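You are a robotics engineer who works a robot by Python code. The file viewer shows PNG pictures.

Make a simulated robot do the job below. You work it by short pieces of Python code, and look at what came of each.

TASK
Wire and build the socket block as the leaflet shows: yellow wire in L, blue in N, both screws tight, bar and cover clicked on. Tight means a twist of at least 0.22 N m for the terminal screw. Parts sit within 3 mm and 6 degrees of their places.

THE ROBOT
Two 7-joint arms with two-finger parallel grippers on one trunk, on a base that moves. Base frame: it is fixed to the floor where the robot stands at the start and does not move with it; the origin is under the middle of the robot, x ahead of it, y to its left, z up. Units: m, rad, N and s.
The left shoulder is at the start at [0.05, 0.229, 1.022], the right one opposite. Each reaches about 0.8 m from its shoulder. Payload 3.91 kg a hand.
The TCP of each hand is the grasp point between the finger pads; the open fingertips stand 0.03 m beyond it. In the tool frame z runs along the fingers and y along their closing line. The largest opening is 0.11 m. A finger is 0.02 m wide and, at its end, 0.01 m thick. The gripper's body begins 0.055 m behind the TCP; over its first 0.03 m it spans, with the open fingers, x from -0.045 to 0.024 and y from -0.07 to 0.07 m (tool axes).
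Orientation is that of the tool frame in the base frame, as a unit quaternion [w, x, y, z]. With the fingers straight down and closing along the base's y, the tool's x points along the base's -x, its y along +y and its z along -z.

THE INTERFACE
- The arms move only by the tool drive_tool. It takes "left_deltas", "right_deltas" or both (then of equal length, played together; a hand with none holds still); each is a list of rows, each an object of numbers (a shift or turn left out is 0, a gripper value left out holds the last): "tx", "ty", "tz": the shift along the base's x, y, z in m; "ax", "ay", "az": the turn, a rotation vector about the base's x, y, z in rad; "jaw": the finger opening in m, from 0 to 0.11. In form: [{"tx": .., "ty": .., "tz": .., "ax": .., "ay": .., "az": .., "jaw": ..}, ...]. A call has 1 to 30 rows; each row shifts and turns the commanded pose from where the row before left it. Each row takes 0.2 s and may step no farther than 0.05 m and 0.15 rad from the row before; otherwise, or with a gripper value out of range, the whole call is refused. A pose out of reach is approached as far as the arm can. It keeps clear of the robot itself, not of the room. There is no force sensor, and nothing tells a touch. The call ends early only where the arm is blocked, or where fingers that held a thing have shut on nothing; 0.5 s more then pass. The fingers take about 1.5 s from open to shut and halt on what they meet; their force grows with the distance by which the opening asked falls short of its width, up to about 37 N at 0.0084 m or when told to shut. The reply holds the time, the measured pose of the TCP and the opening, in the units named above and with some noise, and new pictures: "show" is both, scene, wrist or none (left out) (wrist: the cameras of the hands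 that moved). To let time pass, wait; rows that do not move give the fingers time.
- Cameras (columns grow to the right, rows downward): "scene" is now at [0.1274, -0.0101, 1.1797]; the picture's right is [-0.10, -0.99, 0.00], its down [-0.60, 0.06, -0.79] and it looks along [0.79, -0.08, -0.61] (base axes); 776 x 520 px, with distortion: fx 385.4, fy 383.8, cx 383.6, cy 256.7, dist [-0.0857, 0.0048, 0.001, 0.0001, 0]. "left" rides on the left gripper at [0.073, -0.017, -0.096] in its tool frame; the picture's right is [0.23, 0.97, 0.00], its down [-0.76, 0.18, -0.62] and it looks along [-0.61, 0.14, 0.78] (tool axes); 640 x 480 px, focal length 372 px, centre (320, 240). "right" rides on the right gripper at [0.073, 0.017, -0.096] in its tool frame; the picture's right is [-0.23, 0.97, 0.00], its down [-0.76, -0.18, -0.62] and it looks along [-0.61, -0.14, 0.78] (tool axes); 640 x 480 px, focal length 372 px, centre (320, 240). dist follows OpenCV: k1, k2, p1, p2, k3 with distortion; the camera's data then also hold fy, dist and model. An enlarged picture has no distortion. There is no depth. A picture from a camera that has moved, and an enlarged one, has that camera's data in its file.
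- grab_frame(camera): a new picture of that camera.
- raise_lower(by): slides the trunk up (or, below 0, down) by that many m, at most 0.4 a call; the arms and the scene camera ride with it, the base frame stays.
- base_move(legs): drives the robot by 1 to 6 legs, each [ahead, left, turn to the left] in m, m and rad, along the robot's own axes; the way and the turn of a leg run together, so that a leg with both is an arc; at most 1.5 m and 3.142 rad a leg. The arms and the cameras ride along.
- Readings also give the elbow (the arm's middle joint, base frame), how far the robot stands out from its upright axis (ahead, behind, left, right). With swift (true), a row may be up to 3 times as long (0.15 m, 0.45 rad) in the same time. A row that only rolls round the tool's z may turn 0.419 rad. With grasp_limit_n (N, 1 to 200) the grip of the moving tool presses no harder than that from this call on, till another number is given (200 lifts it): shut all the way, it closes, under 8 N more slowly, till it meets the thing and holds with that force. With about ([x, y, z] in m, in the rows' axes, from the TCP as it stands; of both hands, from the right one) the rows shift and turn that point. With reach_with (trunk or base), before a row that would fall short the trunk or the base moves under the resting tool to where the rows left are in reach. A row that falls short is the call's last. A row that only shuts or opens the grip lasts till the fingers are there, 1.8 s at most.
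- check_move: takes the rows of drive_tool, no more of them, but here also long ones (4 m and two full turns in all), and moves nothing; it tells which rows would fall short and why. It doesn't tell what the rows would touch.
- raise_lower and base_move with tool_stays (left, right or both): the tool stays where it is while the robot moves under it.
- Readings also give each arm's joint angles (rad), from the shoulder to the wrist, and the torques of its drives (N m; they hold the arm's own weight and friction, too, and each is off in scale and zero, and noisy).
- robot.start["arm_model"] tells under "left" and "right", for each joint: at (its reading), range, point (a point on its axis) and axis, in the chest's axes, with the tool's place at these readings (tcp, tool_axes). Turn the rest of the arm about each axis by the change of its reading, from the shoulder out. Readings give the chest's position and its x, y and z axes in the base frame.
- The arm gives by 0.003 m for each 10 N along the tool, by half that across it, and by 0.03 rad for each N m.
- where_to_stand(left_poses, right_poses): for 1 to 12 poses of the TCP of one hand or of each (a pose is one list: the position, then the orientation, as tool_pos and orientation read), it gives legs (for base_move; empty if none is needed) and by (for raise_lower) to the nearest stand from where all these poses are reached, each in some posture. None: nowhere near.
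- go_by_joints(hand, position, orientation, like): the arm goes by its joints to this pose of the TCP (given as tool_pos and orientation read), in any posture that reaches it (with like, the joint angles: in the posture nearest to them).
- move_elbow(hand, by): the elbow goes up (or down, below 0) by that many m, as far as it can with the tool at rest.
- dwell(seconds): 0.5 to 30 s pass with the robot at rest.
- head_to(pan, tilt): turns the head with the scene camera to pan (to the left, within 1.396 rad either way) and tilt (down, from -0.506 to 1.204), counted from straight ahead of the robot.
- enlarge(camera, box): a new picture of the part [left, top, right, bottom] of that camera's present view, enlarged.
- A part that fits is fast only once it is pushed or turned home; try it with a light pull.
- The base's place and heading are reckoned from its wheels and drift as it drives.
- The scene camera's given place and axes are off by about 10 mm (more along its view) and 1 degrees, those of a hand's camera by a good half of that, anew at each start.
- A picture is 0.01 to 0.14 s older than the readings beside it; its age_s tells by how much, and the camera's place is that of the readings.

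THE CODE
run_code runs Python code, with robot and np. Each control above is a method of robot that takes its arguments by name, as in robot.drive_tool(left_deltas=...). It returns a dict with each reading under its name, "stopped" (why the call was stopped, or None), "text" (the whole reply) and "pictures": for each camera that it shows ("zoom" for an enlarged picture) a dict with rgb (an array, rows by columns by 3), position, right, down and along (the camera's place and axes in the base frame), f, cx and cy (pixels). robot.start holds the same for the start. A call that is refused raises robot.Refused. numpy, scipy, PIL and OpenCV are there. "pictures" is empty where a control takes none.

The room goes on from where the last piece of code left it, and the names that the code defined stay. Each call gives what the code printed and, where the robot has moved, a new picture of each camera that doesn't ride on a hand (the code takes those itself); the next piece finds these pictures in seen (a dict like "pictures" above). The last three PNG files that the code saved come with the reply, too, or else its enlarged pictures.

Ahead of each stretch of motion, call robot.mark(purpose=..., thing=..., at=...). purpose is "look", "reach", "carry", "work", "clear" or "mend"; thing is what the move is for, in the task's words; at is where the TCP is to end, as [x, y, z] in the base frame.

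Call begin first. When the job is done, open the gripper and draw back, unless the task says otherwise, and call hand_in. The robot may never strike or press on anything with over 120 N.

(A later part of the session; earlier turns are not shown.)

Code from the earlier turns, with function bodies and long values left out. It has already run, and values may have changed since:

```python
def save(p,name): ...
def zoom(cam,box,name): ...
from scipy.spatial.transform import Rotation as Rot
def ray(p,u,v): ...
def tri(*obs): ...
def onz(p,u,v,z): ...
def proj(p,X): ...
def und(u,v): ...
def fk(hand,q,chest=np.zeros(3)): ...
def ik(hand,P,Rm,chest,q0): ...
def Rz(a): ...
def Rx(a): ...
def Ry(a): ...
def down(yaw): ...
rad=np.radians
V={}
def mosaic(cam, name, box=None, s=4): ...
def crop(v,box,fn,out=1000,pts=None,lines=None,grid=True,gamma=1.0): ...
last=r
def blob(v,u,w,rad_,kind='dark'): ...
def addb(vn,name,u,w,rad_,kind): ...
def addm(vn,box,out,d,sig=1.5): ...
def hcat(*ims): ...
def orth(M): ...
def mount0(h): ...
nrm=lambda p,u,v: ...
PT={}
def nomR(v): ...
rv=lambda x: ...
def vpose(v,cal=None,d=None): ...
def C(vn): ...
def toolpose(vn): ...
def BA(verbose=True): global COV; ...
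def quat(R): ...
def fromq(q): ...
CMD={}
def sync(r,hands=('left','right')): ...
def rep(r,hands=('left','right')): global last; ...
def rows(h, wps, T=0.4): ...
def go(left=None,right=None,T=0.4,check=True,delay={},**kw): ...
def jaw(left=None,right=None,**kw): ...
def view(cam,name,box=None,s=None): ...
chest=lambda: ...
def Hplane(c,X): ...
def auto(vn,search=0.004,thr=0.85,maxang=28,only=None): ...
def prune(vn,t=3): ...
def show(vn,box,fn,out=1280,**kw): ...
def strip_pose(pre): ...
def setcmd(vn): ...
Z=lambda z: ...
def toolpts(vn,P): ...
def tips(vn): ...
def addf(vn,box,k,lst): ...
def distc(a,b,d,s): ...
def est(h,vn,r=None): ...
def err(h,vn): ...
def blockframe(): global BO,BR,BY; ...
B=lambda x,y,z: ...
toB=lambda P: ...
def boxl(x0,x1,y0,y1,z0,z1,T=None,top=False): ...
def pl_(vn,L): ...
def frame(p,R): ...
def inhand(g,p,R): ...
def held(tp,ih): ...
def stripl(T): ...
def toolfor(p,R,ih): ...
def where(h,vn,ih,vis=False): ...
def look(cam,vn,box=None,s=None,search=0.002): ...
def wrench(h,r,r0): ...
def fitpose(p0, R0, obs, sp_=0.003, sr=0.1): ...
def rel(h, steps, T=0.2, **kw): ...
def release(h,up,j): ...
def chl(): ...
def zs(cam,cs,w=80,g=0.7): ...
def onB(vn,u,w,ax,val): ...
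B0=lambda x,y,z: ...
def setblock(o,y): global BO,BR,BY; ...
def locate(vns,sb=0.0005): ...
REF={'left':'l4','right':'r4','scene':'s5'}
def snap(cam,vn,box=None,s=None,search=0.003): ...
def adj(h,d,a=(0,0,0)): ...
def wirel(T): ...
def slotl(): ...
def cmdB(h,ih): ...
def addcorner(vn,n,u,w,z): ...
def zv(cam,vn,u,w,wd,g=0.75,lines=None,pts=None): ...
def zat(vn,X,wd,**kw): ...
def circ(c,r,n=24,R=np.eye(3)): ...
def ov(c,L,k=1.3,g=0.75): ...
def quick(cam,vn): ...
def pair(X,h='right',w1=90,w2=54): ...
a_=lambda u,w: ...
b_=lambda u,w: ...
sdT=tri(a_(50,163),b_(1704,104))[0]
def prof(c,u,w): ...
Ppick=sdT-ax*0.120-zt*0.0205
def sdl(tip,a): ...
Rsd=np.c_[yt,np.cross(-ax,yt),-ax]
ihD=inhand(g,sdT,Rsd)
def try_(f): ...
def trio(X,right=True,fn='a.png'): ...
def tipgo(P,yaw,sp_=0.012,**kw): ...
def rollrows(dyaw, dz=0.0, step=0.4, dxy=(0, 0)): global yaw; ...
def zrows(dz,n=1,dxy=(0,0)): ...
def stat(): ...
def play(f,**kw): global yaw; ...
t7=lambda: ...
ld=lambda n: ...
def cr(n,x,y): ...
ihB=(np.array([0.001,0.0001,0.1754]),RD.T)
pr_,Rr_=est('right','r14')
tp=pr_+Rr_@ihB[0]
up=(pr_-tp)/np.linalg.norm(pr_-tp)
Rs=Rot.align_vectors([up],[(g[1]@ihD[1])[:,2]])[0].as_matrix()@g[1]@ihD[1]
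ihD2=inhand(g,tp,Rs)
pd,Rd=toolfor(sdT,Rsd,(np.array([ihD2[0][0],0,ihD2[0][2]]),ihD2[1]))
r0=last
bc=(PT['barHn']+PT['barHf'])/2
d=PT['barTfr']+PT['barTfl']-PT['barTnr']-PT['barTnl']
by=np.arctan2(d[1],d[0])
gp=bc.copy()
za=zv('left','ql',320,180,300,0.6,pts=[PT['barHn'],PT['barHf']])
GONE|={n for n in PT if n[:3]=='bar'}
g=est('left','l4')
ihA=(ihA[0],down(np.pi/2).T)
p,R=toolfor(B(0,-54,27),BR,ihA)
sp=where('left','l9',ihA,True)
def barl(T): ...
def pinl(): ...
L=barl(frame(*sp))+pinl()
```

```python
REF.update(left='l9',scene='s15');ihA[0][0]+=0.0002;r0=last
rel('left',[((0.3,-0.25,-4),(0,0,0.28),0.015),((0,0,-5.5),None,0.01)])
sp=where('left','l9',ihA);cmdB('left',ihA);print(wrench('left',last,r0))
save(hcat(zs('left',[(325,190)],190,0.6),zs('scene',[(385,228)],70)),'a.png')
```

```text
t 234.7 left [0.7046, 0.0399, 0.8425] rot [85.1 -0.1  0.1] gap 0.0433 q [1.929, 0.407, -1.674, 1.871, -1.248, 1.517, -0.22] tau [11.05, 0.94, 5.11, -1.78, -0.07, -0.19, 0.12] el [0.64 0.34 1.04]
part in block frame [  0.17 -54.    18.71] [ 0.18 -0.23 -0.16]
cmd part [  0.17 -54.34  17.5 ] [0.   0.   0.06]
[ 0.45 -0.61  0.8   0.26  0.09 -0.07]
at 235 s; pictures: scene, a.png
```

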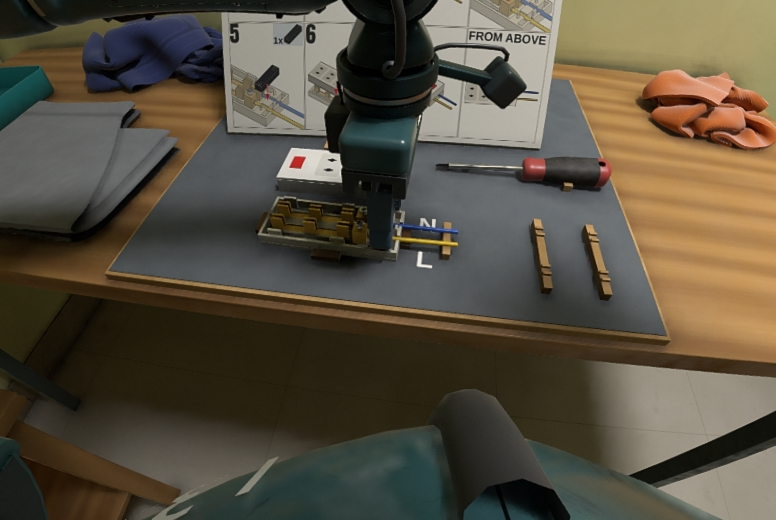

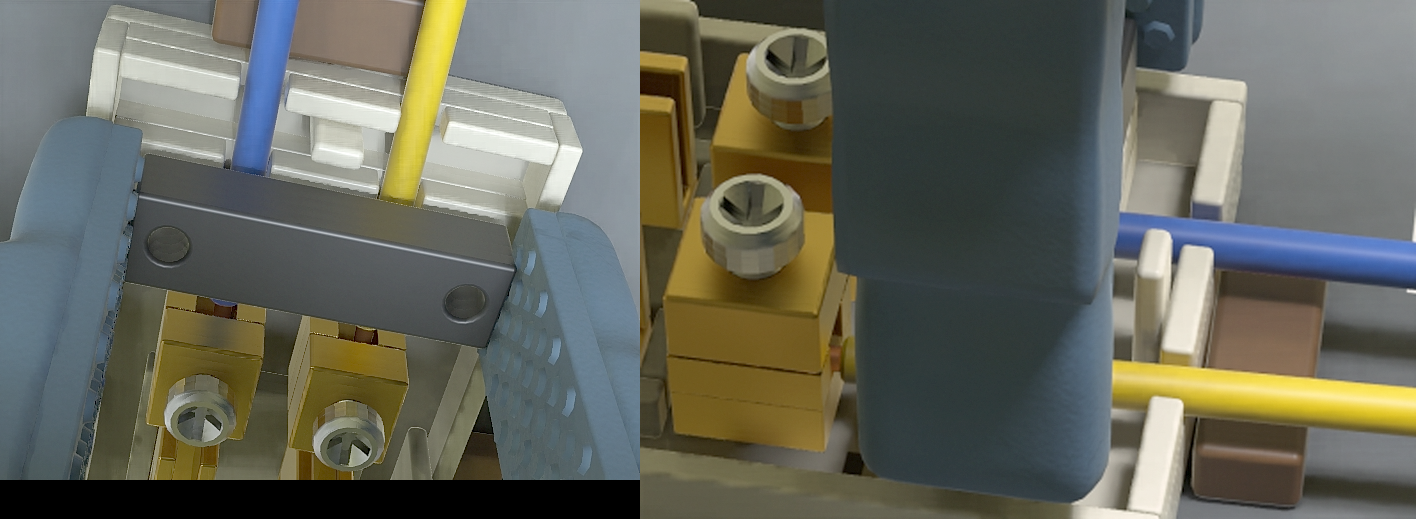

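```python
robot.mark(purpose='work',thing='bar',at=(p-Z(0.013)).tolist())
ims=[]
for dz in(-7,-4):
    rel('left',[((0,0,dz),None,0.012)])
    sp=where('left','l9',ihA);cmdB('left',ihA);print(wrench('left',last,r0));ims.append(zs('left',[(325,190)],190,0.8))
save(hcat(*ims),'a.png')
```

```text
t 235.6 left [0.7044, 0.0396, 0.8395] rot [85.1 -0.2  0.1] gap 0.0433 q [1.922, 0.407, -1.679, 1.874, -1.257, 1.511, -0.22] tau [8.09, 0.04, 2.61, -1.03, -0.07, -0.36, 0.04] el [0.65 0.34 1.04]
part in block frame [  0.12 -53.9   14.81] [ 0.21 -0.26 -0.26]
cmd part [  0.17 -54.34  10.5 ] [0.   0.   0.06]
[-0.18  0.59  9.67  0.2  -0.01  0.01]
t 236.4 left [0.7044, 0.0395, 0.8395] rot [85.1 -0.3  0.2] gap 0.0433 q [1.932, 0.403, -1.691, 1.871, -1.25, 1.503, -0.223] tau [5.81, -2.64, 0.97, -0.56, -0.18, -1.22, 0.1] el [0.64 0.33 1.05]
part in block frame [  1.05 -55.01  14.03] [ 0.32 -0.23 -0.24]
cmd part [  0.17 -54.34   6.5 ] [0.   0.   0.06]
[-1.58  8.43 17.69 -0.47 -0.04 -0.05]
at 236 s; pictures: scene, a.png
```

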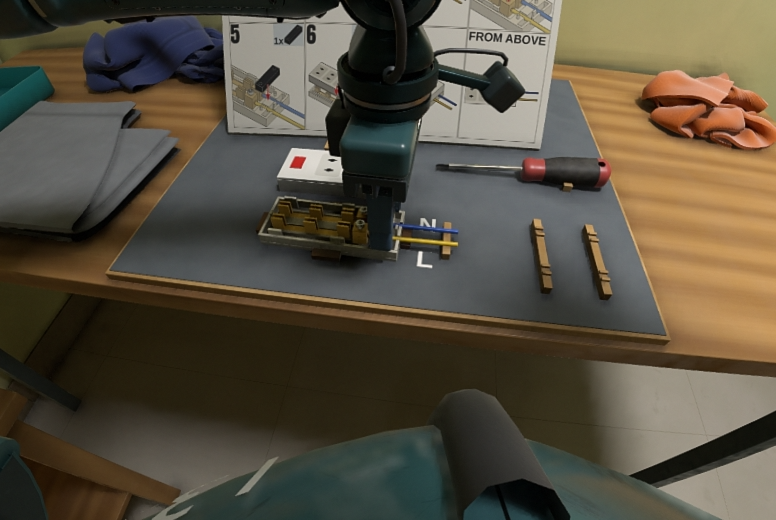

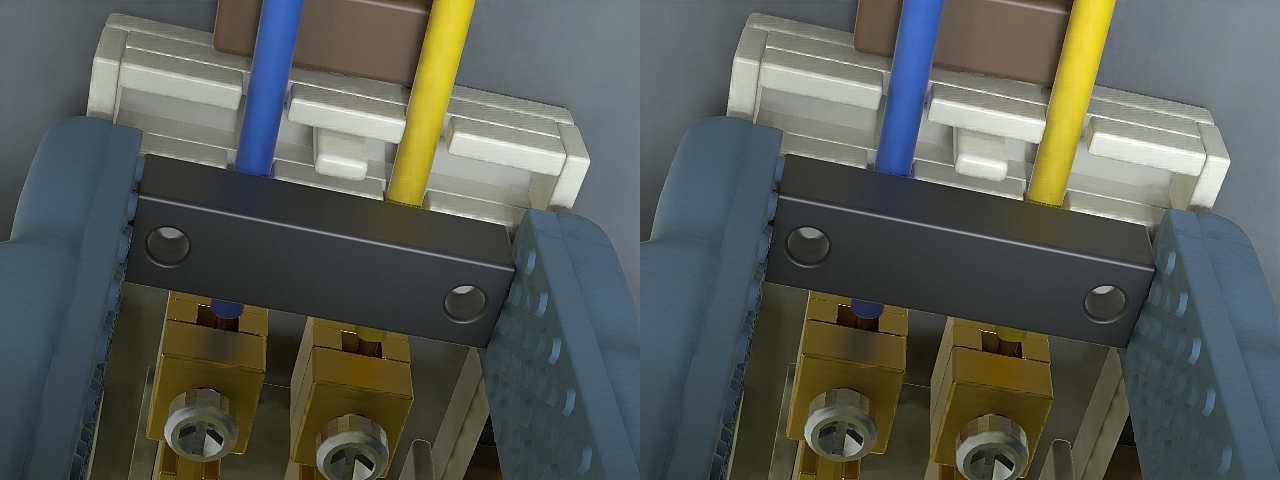

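```python
b0=zs('scene',[(385,240)],70)
rel('left',[((0,0.3,-3.5),None,0.012),((0,0,11.2),None,0.025),((0,0,2.3),None,0.008)])
sp=where('left','l9',ihA);cmdB('left',ihA);print(wrench('left',last,r0))
save(hcat(ims[1],zs('left',[(325,190)],190,0.8)),'a.png');save(hcat(b0,zs('scene',[(385,240)],70)),'b.png')
```

```text
t 238.2 left [0.705, 0.0403, 0.8425] rot [85.1 -0.   0.2] gap 0.0433 q [1.936, 0.405, -1.684, 1.868, -1.241, 1.508, -0.225] tau [12.17, 0.3, 5.63, -1.41, 0.0, -0.25, 0.0] el [0.64 0.33 1.04]
part in block frame [ -0.69 -54.52  16.75] [ 0.08 -0.11 -0.18]
cmd part [  0.17 -54.04  16.5 ] [0.   0.   0.06]
[ 1.88  0.51 -1.13  0.11  0.29  0.05]
at 238 s; pictures: scene, a.png, b.png
```

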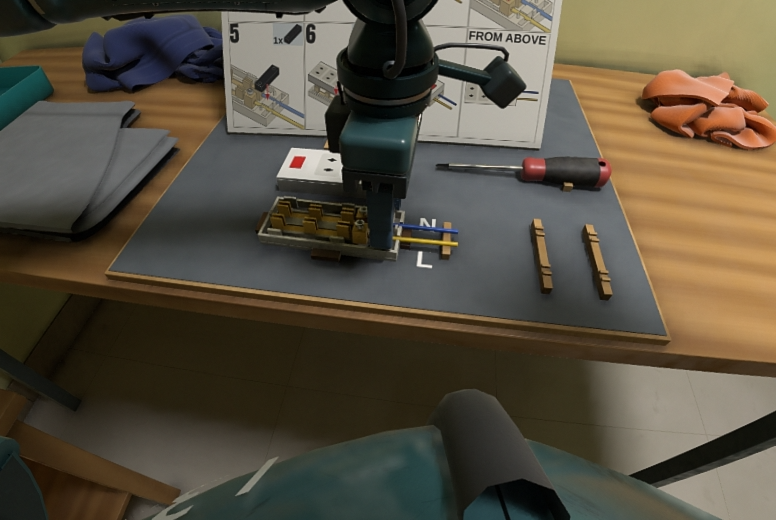

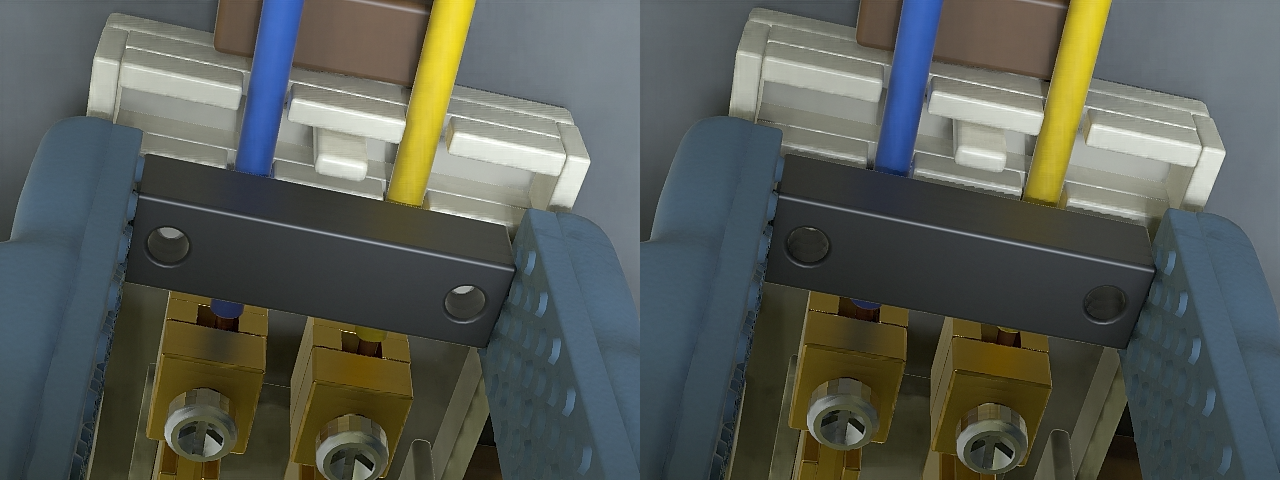

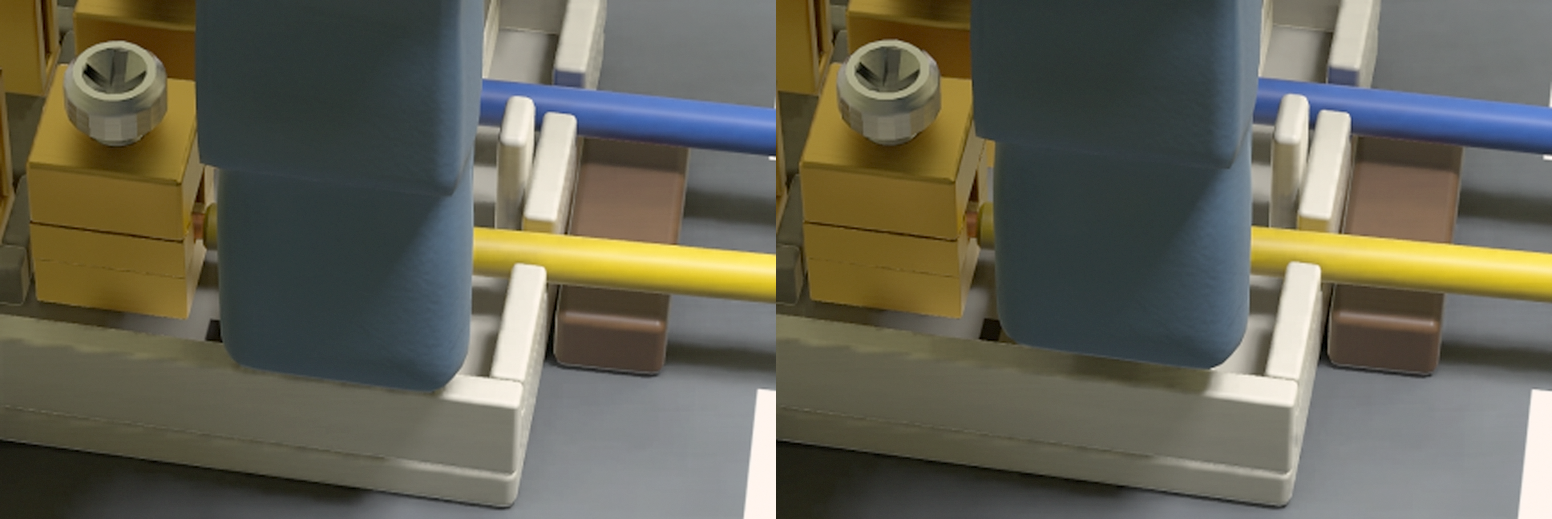

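```python
robot.mark(purpose='mend',thing='bar',at=(p-Z(0.013)).tolist())
rel('left',[((0,0,6),None,0.02),((0,0,-8.5),None,0.012)])
def barstat():
    sp=where('left','l9',ihA);cmdB('left',ihA);print(wrench('left',last,r0));return zs('left',[(335,170)],100,0.9)
ims=[barstat()]
for dz in(-8,-8):
    rel('left',[((0,0.5,dz),None,0.016)]);ims.append(barstat())
save(hcat(*ims),'a.png')
```

```text
t 239.7 left [0.7051, 0.04, 0.839] rot [85.1 -0.1  0.1] gap 0.0433 q [1.932, 0.407, -1.686, 1.874, -1.246, 1.504, -0.222] tau [10.34, 0.02, 4.31, -1.78, 0.0, -0.22, 0.06] el [0.64 0.33 1.04]
part in block frame [ -1.47 -54.24  14.37] [ 0.06 -0.11 -0.2 ]
cmd part [  0.17 -54.04  14.  ] [0.   0.   0.06]
[-1.01  2.23  2.94 -0.24 -0.26 -0.01]
t 240.6 left [0.7041, 0.0399, 0.8399] rot [85.1 -0.4  0.1] gap 0.0433 q [1.929, 0.407, -1.686, 1.876, -1.255, 1.503, -0.22] tau [5.04, -1.52, 0.56, 0.41, 0.21, -0.59, 0.13] el [0.64 0.33 1.04]
part in block frame [ -0.58 -54.08  14.79] [ 0.14 -0.44 -0.23]
cmd part [  0.17 -53.54   6.  ] [0.   0.   0.06]
[ 2.04  2.84 18.28  0.04  0.19 -0.08]
t 241.7 left [0.7058, 0.0401, 0.837] rot [85.1 -0.7 -0.3] gap 0.0433 q [1.923, 0.412, -1.686, 1.88, -1.262, 1.496, -0.22] tau [0.88, -2.09, -3.69, 0.82, -0.22, -0.35, 0.08] el [0.64 0.33 1.04]
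part in block frame [  0.01 -55.3   13.04] [-0.23 -0.55 -0.21]
cmd part [  0.17 -53.04  -2.  ] [0.   0.   0.06]
[-1.18  3.35 31.25 -0.32 -0.01 -0.03]
at 242 s; pictures: scene, a.png
```

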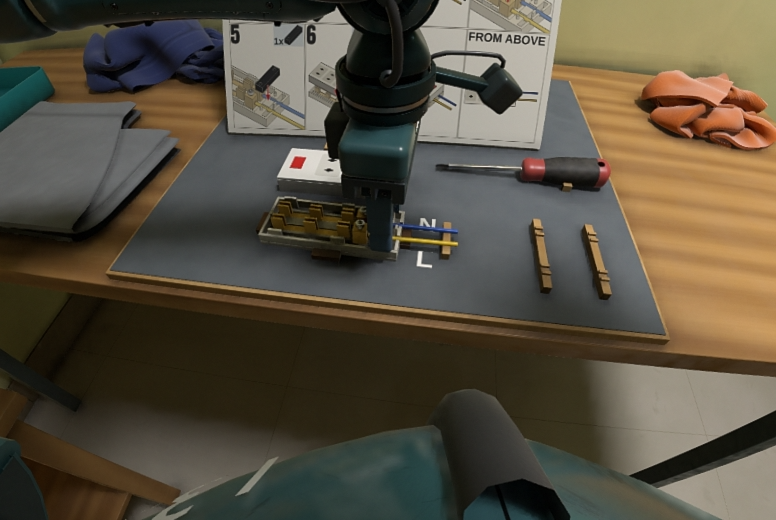

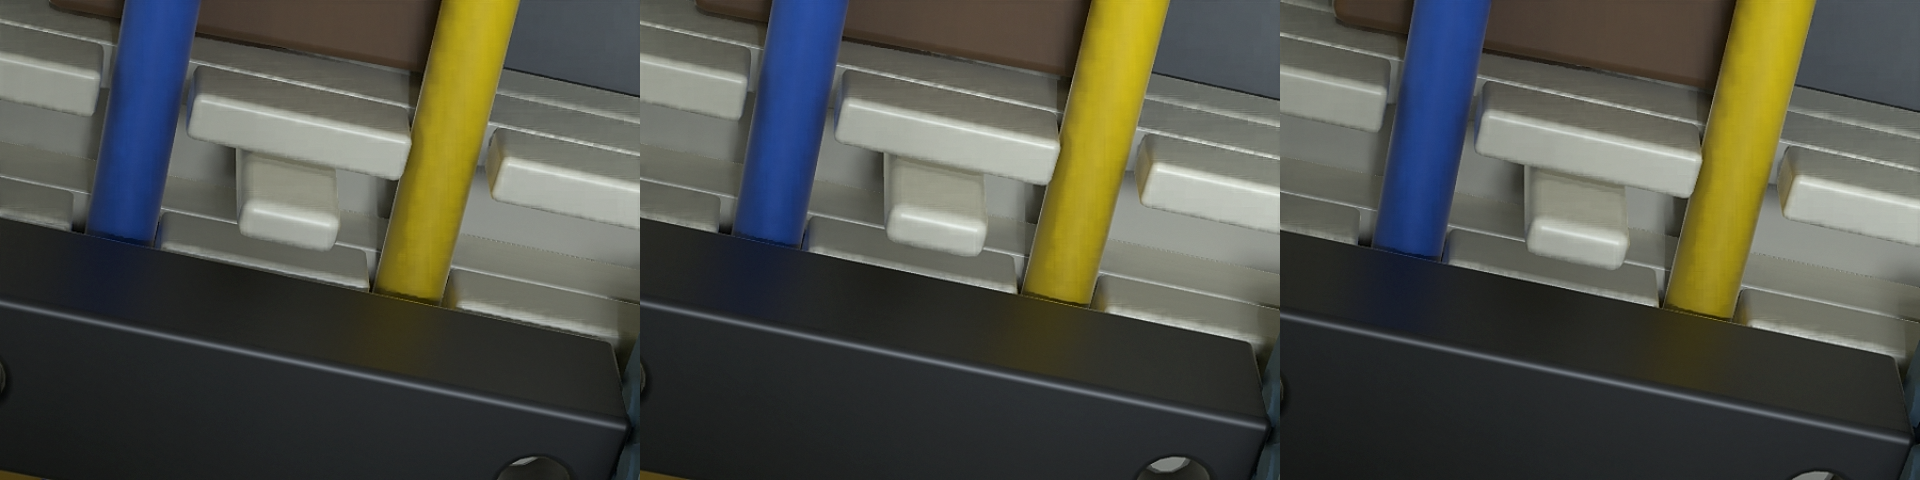

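```python
def both():
    a=barstat();b=zs('scene',[(395,247)],44,0.9);return np.concatenate([a,b[:,68:708]])
ims=[both()]
rel('left',[((0,-1.0,14.8),None,0.025)]);ims.append(both())
rel('left',[((0,0,1.0),None,0.005)]);ims.append(both())
save(hcat(*ims),'a.png')
```

```text
part in block frame [  0.01 -55.3   13.04] [-0.23 -0.55 -0.21]
cmd part [  0.17 -53.04  -2.  ] [0.   0.   0.06]
[-1.18  3.35 31.25 -0.32 -0.01 -0.03]
t 242.7 left [0.7063, 0.04, 0.8372] rot [85.1  0.  -0. ] gap 0.0431 q [1.923, 0.408, -1.684, 1.874, -1.253, 1.503, -0.222] tau [10.81, 0.08, 4.74, -2.25, -0.35, 0.07, 0.02] el [0.65 0.34 1.04]
part in block frame [ -0.01 -54.82  12.43] [-0.07 -0.06 -0.21]
cmd part [  0.17 -54.04  12.8 ] [0.   0.   0.06]
[-2.57  2.85  1.22 -0.69 -0.25  0.03]
t 243.3 left [0.7049, 0.0391, 0.8392] rot [85.1  0.1 -0.1] gap 0.0431 q [1.923, 0.412, -1.682, 1.874, -1.253, 1.503, -0.223] tau [11.79, 1.01, 4.75, -2.49, -0.52, 0.49, -0.08] el [0.65 0.34 1.04]
part in block frame [  0.95 -54.32  13.58] [-0.24 -0.12 -0.09]
cmd part [  0.17 -54.04  13.8 ] [0.   0.   0.06]
[-2.97 -0.06 -0.83 -0.58 -0.22  0.13]
at 243 s; pictures: scene, a.png
```

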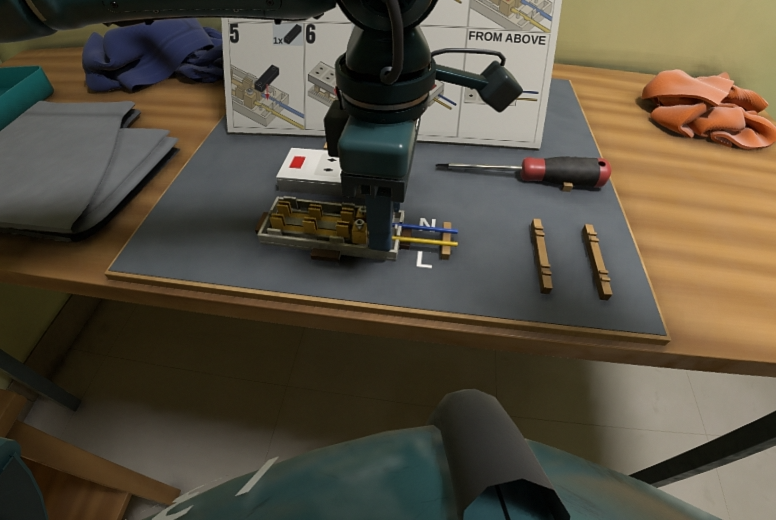

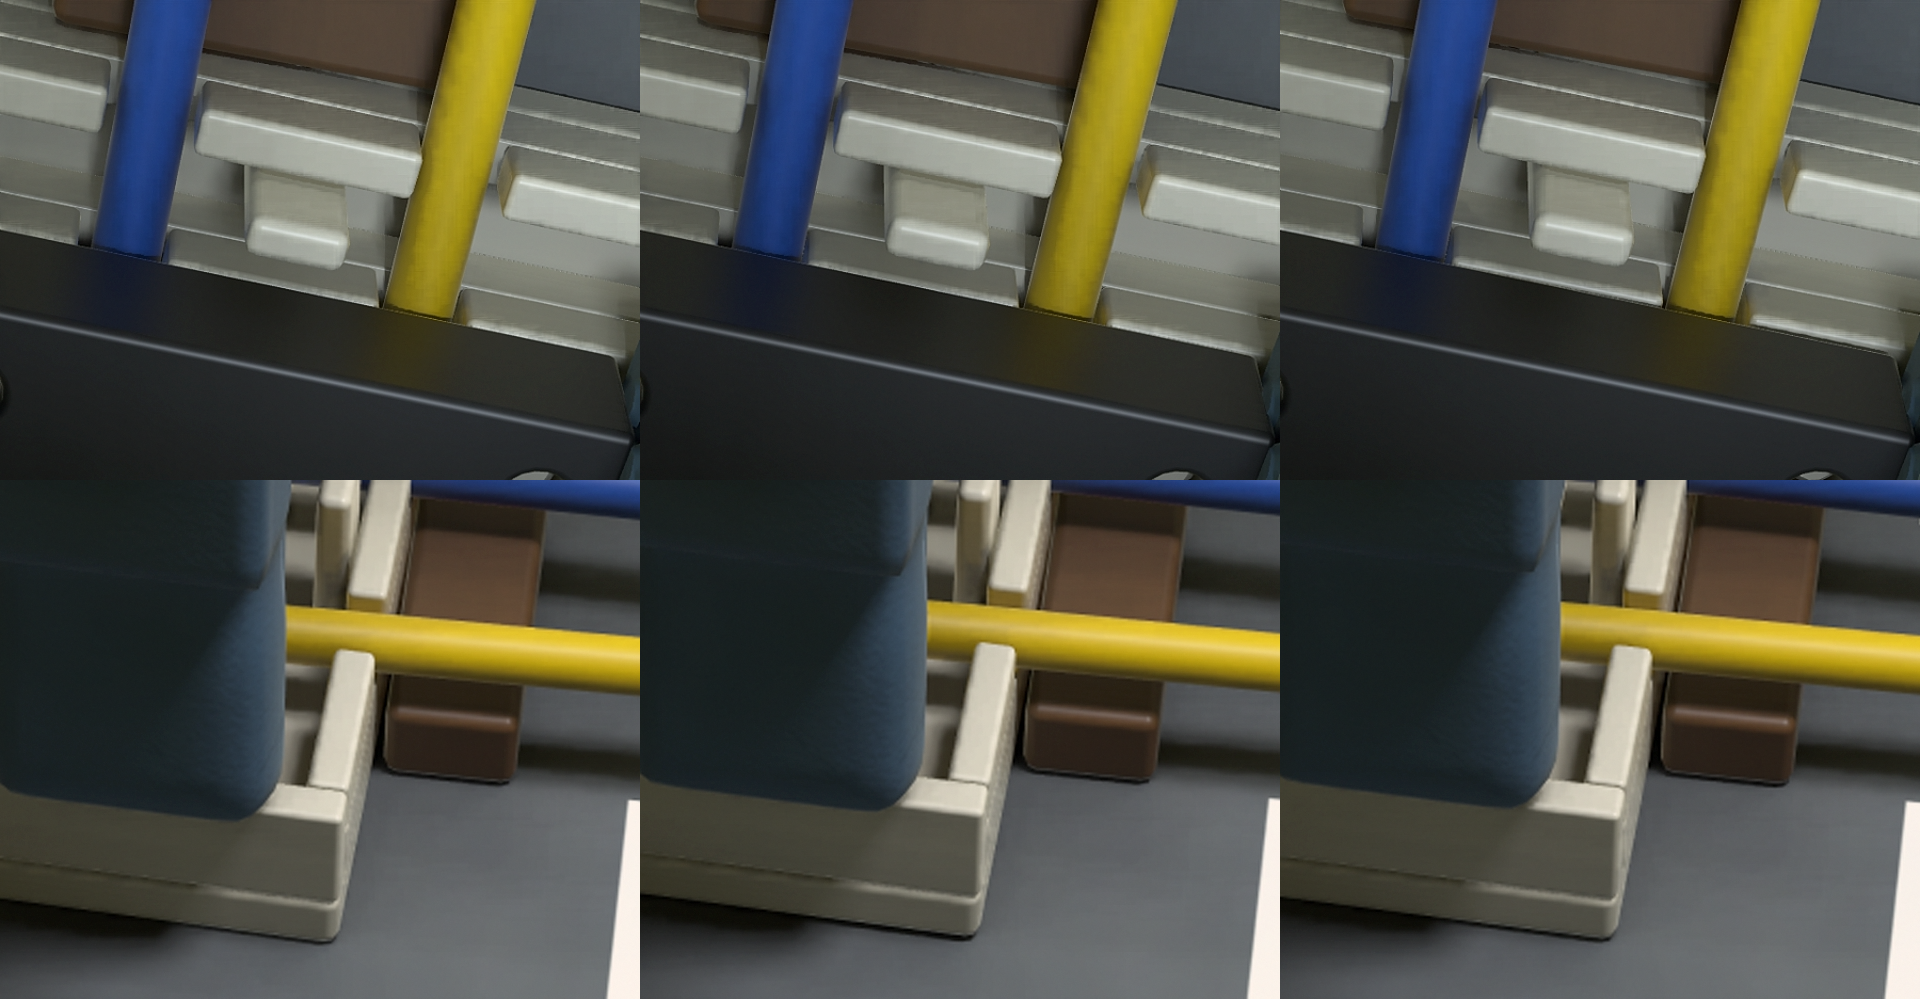

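```python
ims=[ims[2]]
rel('left',[((-0.3,0,1.1),None,0.005)]);ims.append(both())
save(hcat(*ims),'a.png')
```

```text
t 244.1 left [0.7049, 0.0407, 0.8395] rot [85.1  0.  -0. ] gap 0.0431 q [1.925, 0.412, -1.682, 1.876, -1.251, 1.506, -0.222] tau [11.96, 1.35, 4.62, -1.31, -0.04, 0.61, 0.04] el [0.64 0.34 1.04]
part in block frame [  0.14 -53.75  14.06] [-0.05 -0.07 -0.14]
cmd part [ -0.13 -54.04  14.9 ] [0.   0.   0.06]
[ 2.   -3.44 -0.74  0.    0.24  0.01]
at 244 s; pictures: scene, a.png
```

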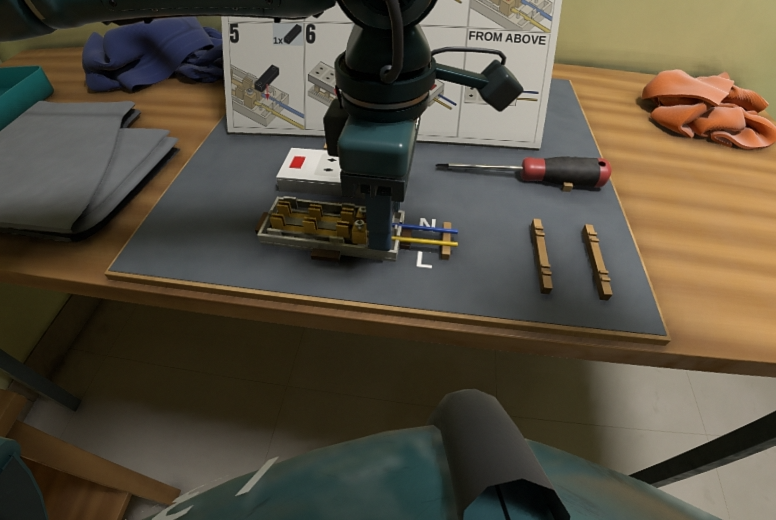

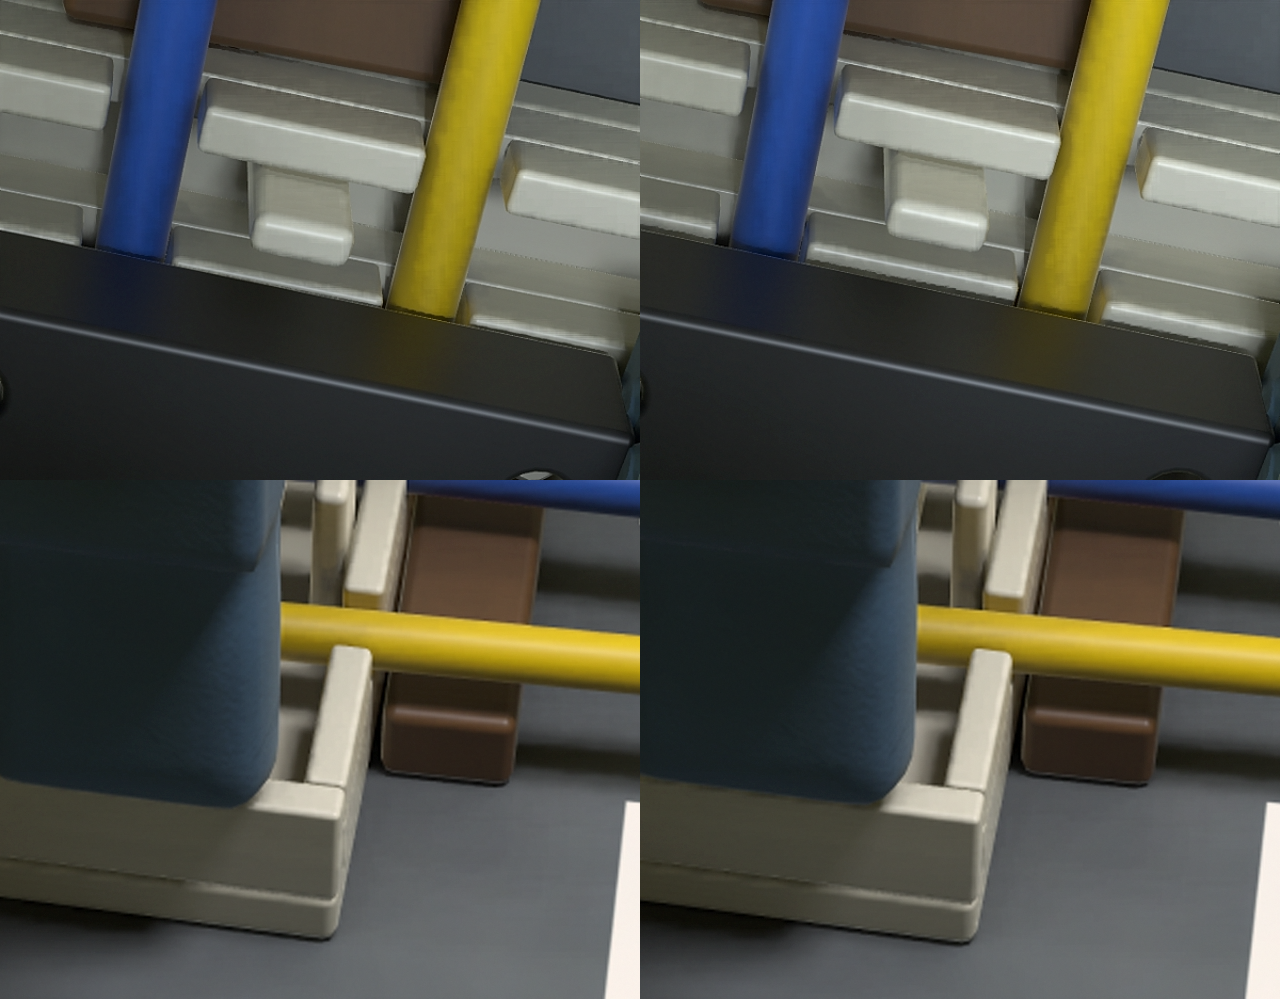

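```python
import inspect
s=robot.grab_frame(camera='scene')['pictures']['scene']['rgb']
l=robot.grab_frame(camera='left')['pictures']['left']['rgb']
save(s,'a.png');save(l,'b.png')
save(both(),'c.png')
```

```text
part in block frame [  0.14 -53.75  14.06] [-0.05 -0.07 -0.14]
cmd part [ -0.13 -54.04  14.9 ] [0.   0.   0.06]
[ 2.   -3.44 -0.74  0.    0.24  0.01]
at 244 s; pictures: a.png, b.png, c.png
```

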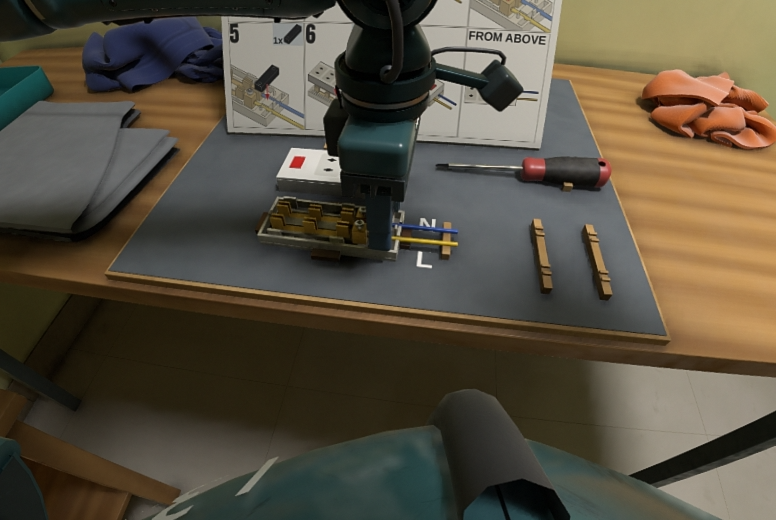

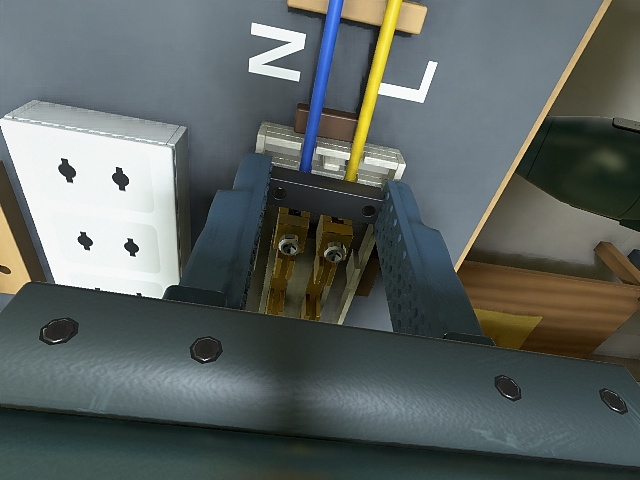

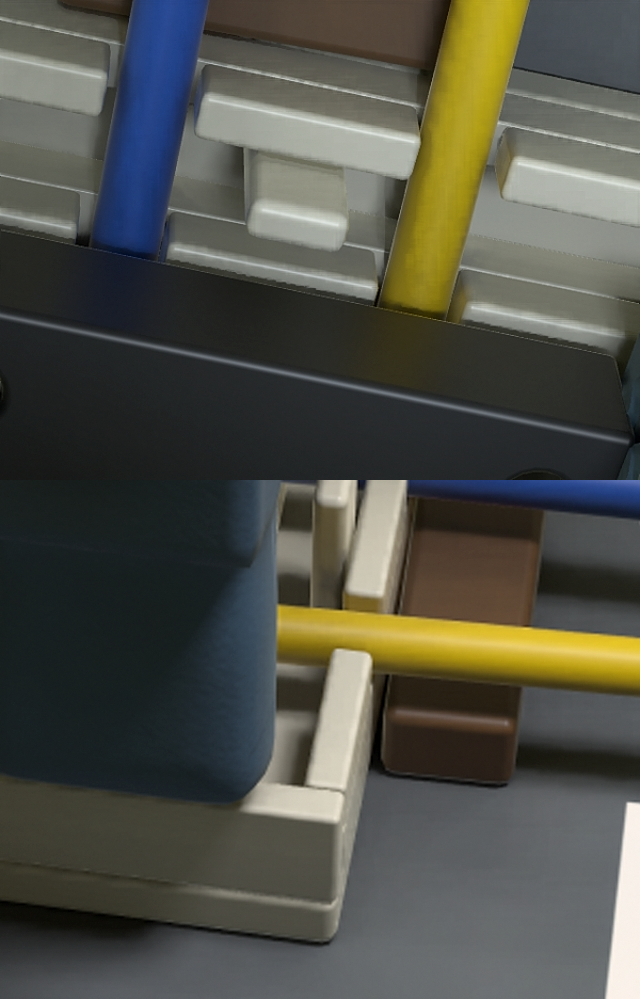

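```python
z=robot.enlarge(camera='scene',box=[215,15,395,135])['pictures']['zoom']['rgb'];save(z,'a.png')
z=robot.enlarge(camera='scene',box=[228,55,318,115])['pictures']['zoom']['rgb'];save(z,'b.png')
z=robot.enlarge(camera='left',box=[250,130,410,250])['pictures']['zoom']['rgb'];save((255*(z/255.)**0.6).astype(np.uint8),'c.png')
print([ (k,V[k]['cam']) for k in V])
```

```text
[('s0', 'scene'), ('l0', 'left'), ('r0', 'right'), ('s1', 'scene'), ('l1', 'left'), ('r1', 'right'), ('l2', 'left'), ('r2', 'right'), ('l3', 'left'), ('s2', 'scene'), ('l4', 'left'), ('l5', 'left'), ('s3', 'scene'), ('s4', 'scene'), ('r3', 'right'), ('s5', 'scene'), ('r4', 'right'), ('r5', 'right'), ('r6', 'right'), ('s6', 'scene'), ('r7', 'right'), ('s7', 'scene'), ('r8', 'right'), ('r9', 'right'), ('s9', 'scene'), ('qh', 'right'), ('qs', 'scene'), ('r10', 'right'), ('s10', 'scene'), ('l6', 'left'), ('l7', 'left'), ('r11', 'right'), ('s11', 'scene'), ('ql', 'left'), ('qr', 'right'), ('r12', 'right'), ('s12', 'scene'), ('l8', 'left'), ('r13', 'right'), ('r14', 'right'), ('s14', 'scene'), ('l9', 'left'), ('s15', 'scene')]
at 244 s; pictures: a.png, b.png, c.png
```

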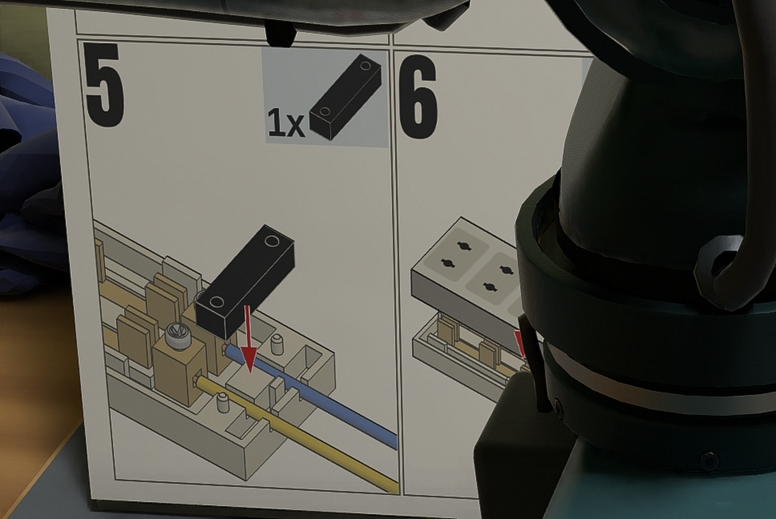

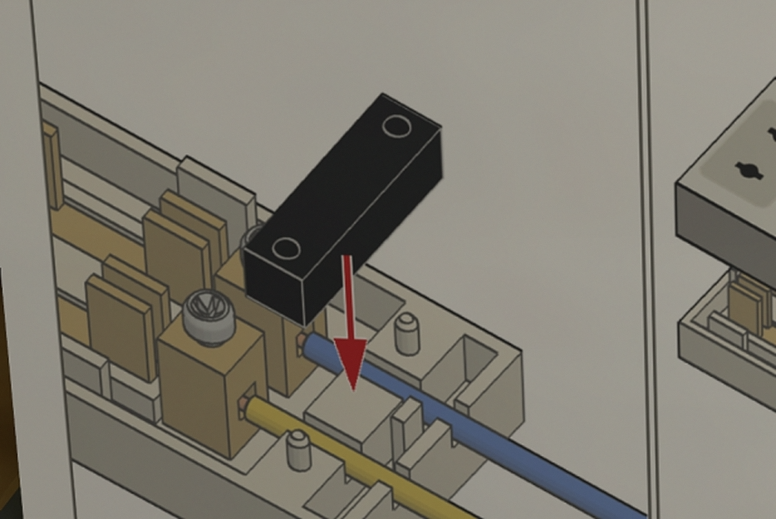

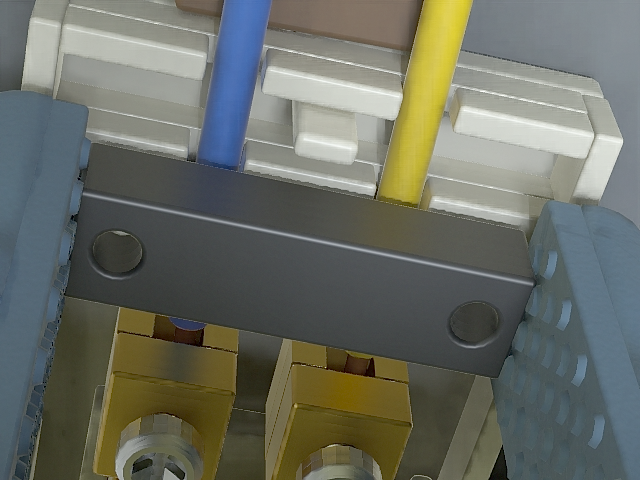

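```python
im0=both()
robot.mark(purpose='work',thing='bar',at=[float(x) for x in CMD['left'][0]+Z(0.003)])
r=rel('left',[((0,0,3),None,0.01)])
im1=both()
save(hcat(im0,im1),'a.png')
```

```text
part in block frame [  0.14 -53.75  14.06] [-0.05 -0.07 -0.14]
cmd part [ -0.13 -54.04  14.9 ] [0.   0.   0.06]
[ 2.   -3.44 -0.74  0.    0.24  0.01]
t 244.9 left [0.7042, 0.0408, 0.8421] rot [85.1 -0.2 -0. ] gap 0.0431 q [1.93, 0.412, -1.677, 1.878, -1.25, 1.51, -0.218] tau [12.37, 1.3, 5.03, -1.2, 0.41, 0.68, 0.05] el [0.65 0.34 1.04]
part in block frame [ -0.15 -53.9   16.81] [-0.02 -0.37 -0.1 ]
cmd part [ -0.13 -54.04  17.9 ] [0.   0.   0.06]
[ 2.93 -3.41 -2.72 -0.01 -0.04 -0.  ]
at 245 s; pictures: scene, a.png
```

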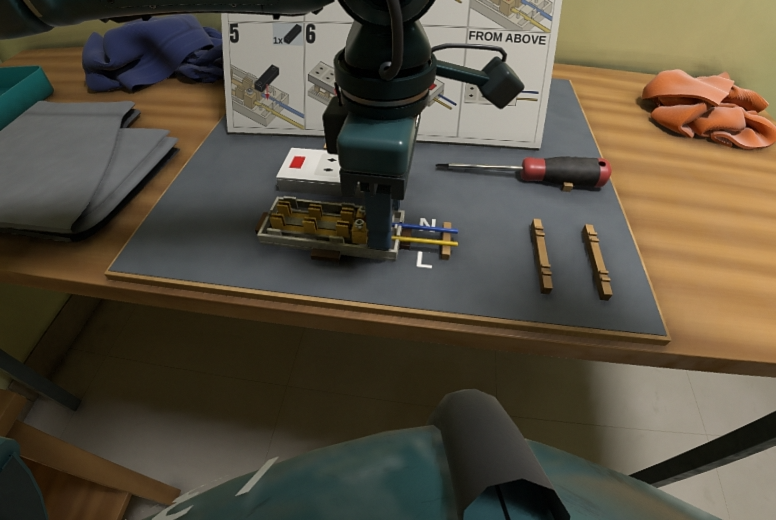

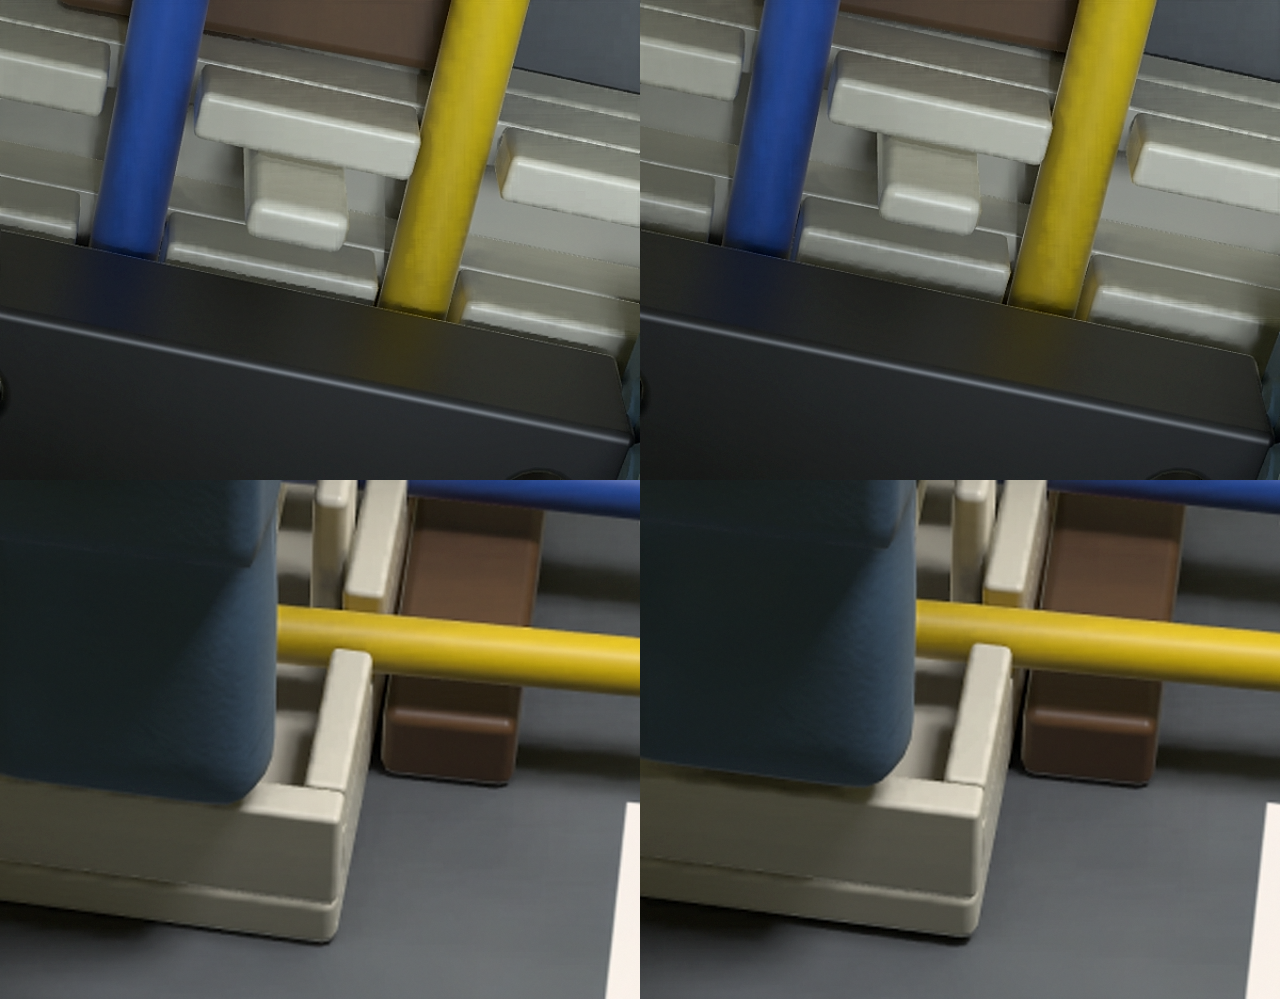

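```python
ims=[]
for vn in ['s14','s15','r14','l9']:
    try:
        c=proj(C(vn),B(0,-55,14));print(vn,c,V[vn]['rgb'].shape,C(vn)['position'] if isinstance(C(vn),dict) else None)
        w=260 if vn[0]=='s' else 380
        ims.append(crop(vn,[int(c[0]-w),int(c[1]-w*.75),int(c[0]+w),int(c[1]+w*.75)],None,out=1000,gamma=0.8))
    except Exception as e: print(vn,e)
for im,f in zip([ims[0],ims[2],ims[3]],'abc'): save(im,f+'.png')
```

```text
s14 [2556.545  1612.9845] (3600, 5136, 3) [0.4389 0.0187 1.0823]
s15 [2556.4963 1614.5102] (3600, 5136, 3) [0.4388 0.0187 1.0826]
r14 [1532.5771 -501.703 ] (1920, 2560, 3) [ 0.687  -0.0066  1.1038]
l9 [1294.5003  674.9741] (1920, 2560, 3) [ 0.7171 -0.0354  0.949 ]
at 245 s; pictures: a.png, b.png, c.png
```

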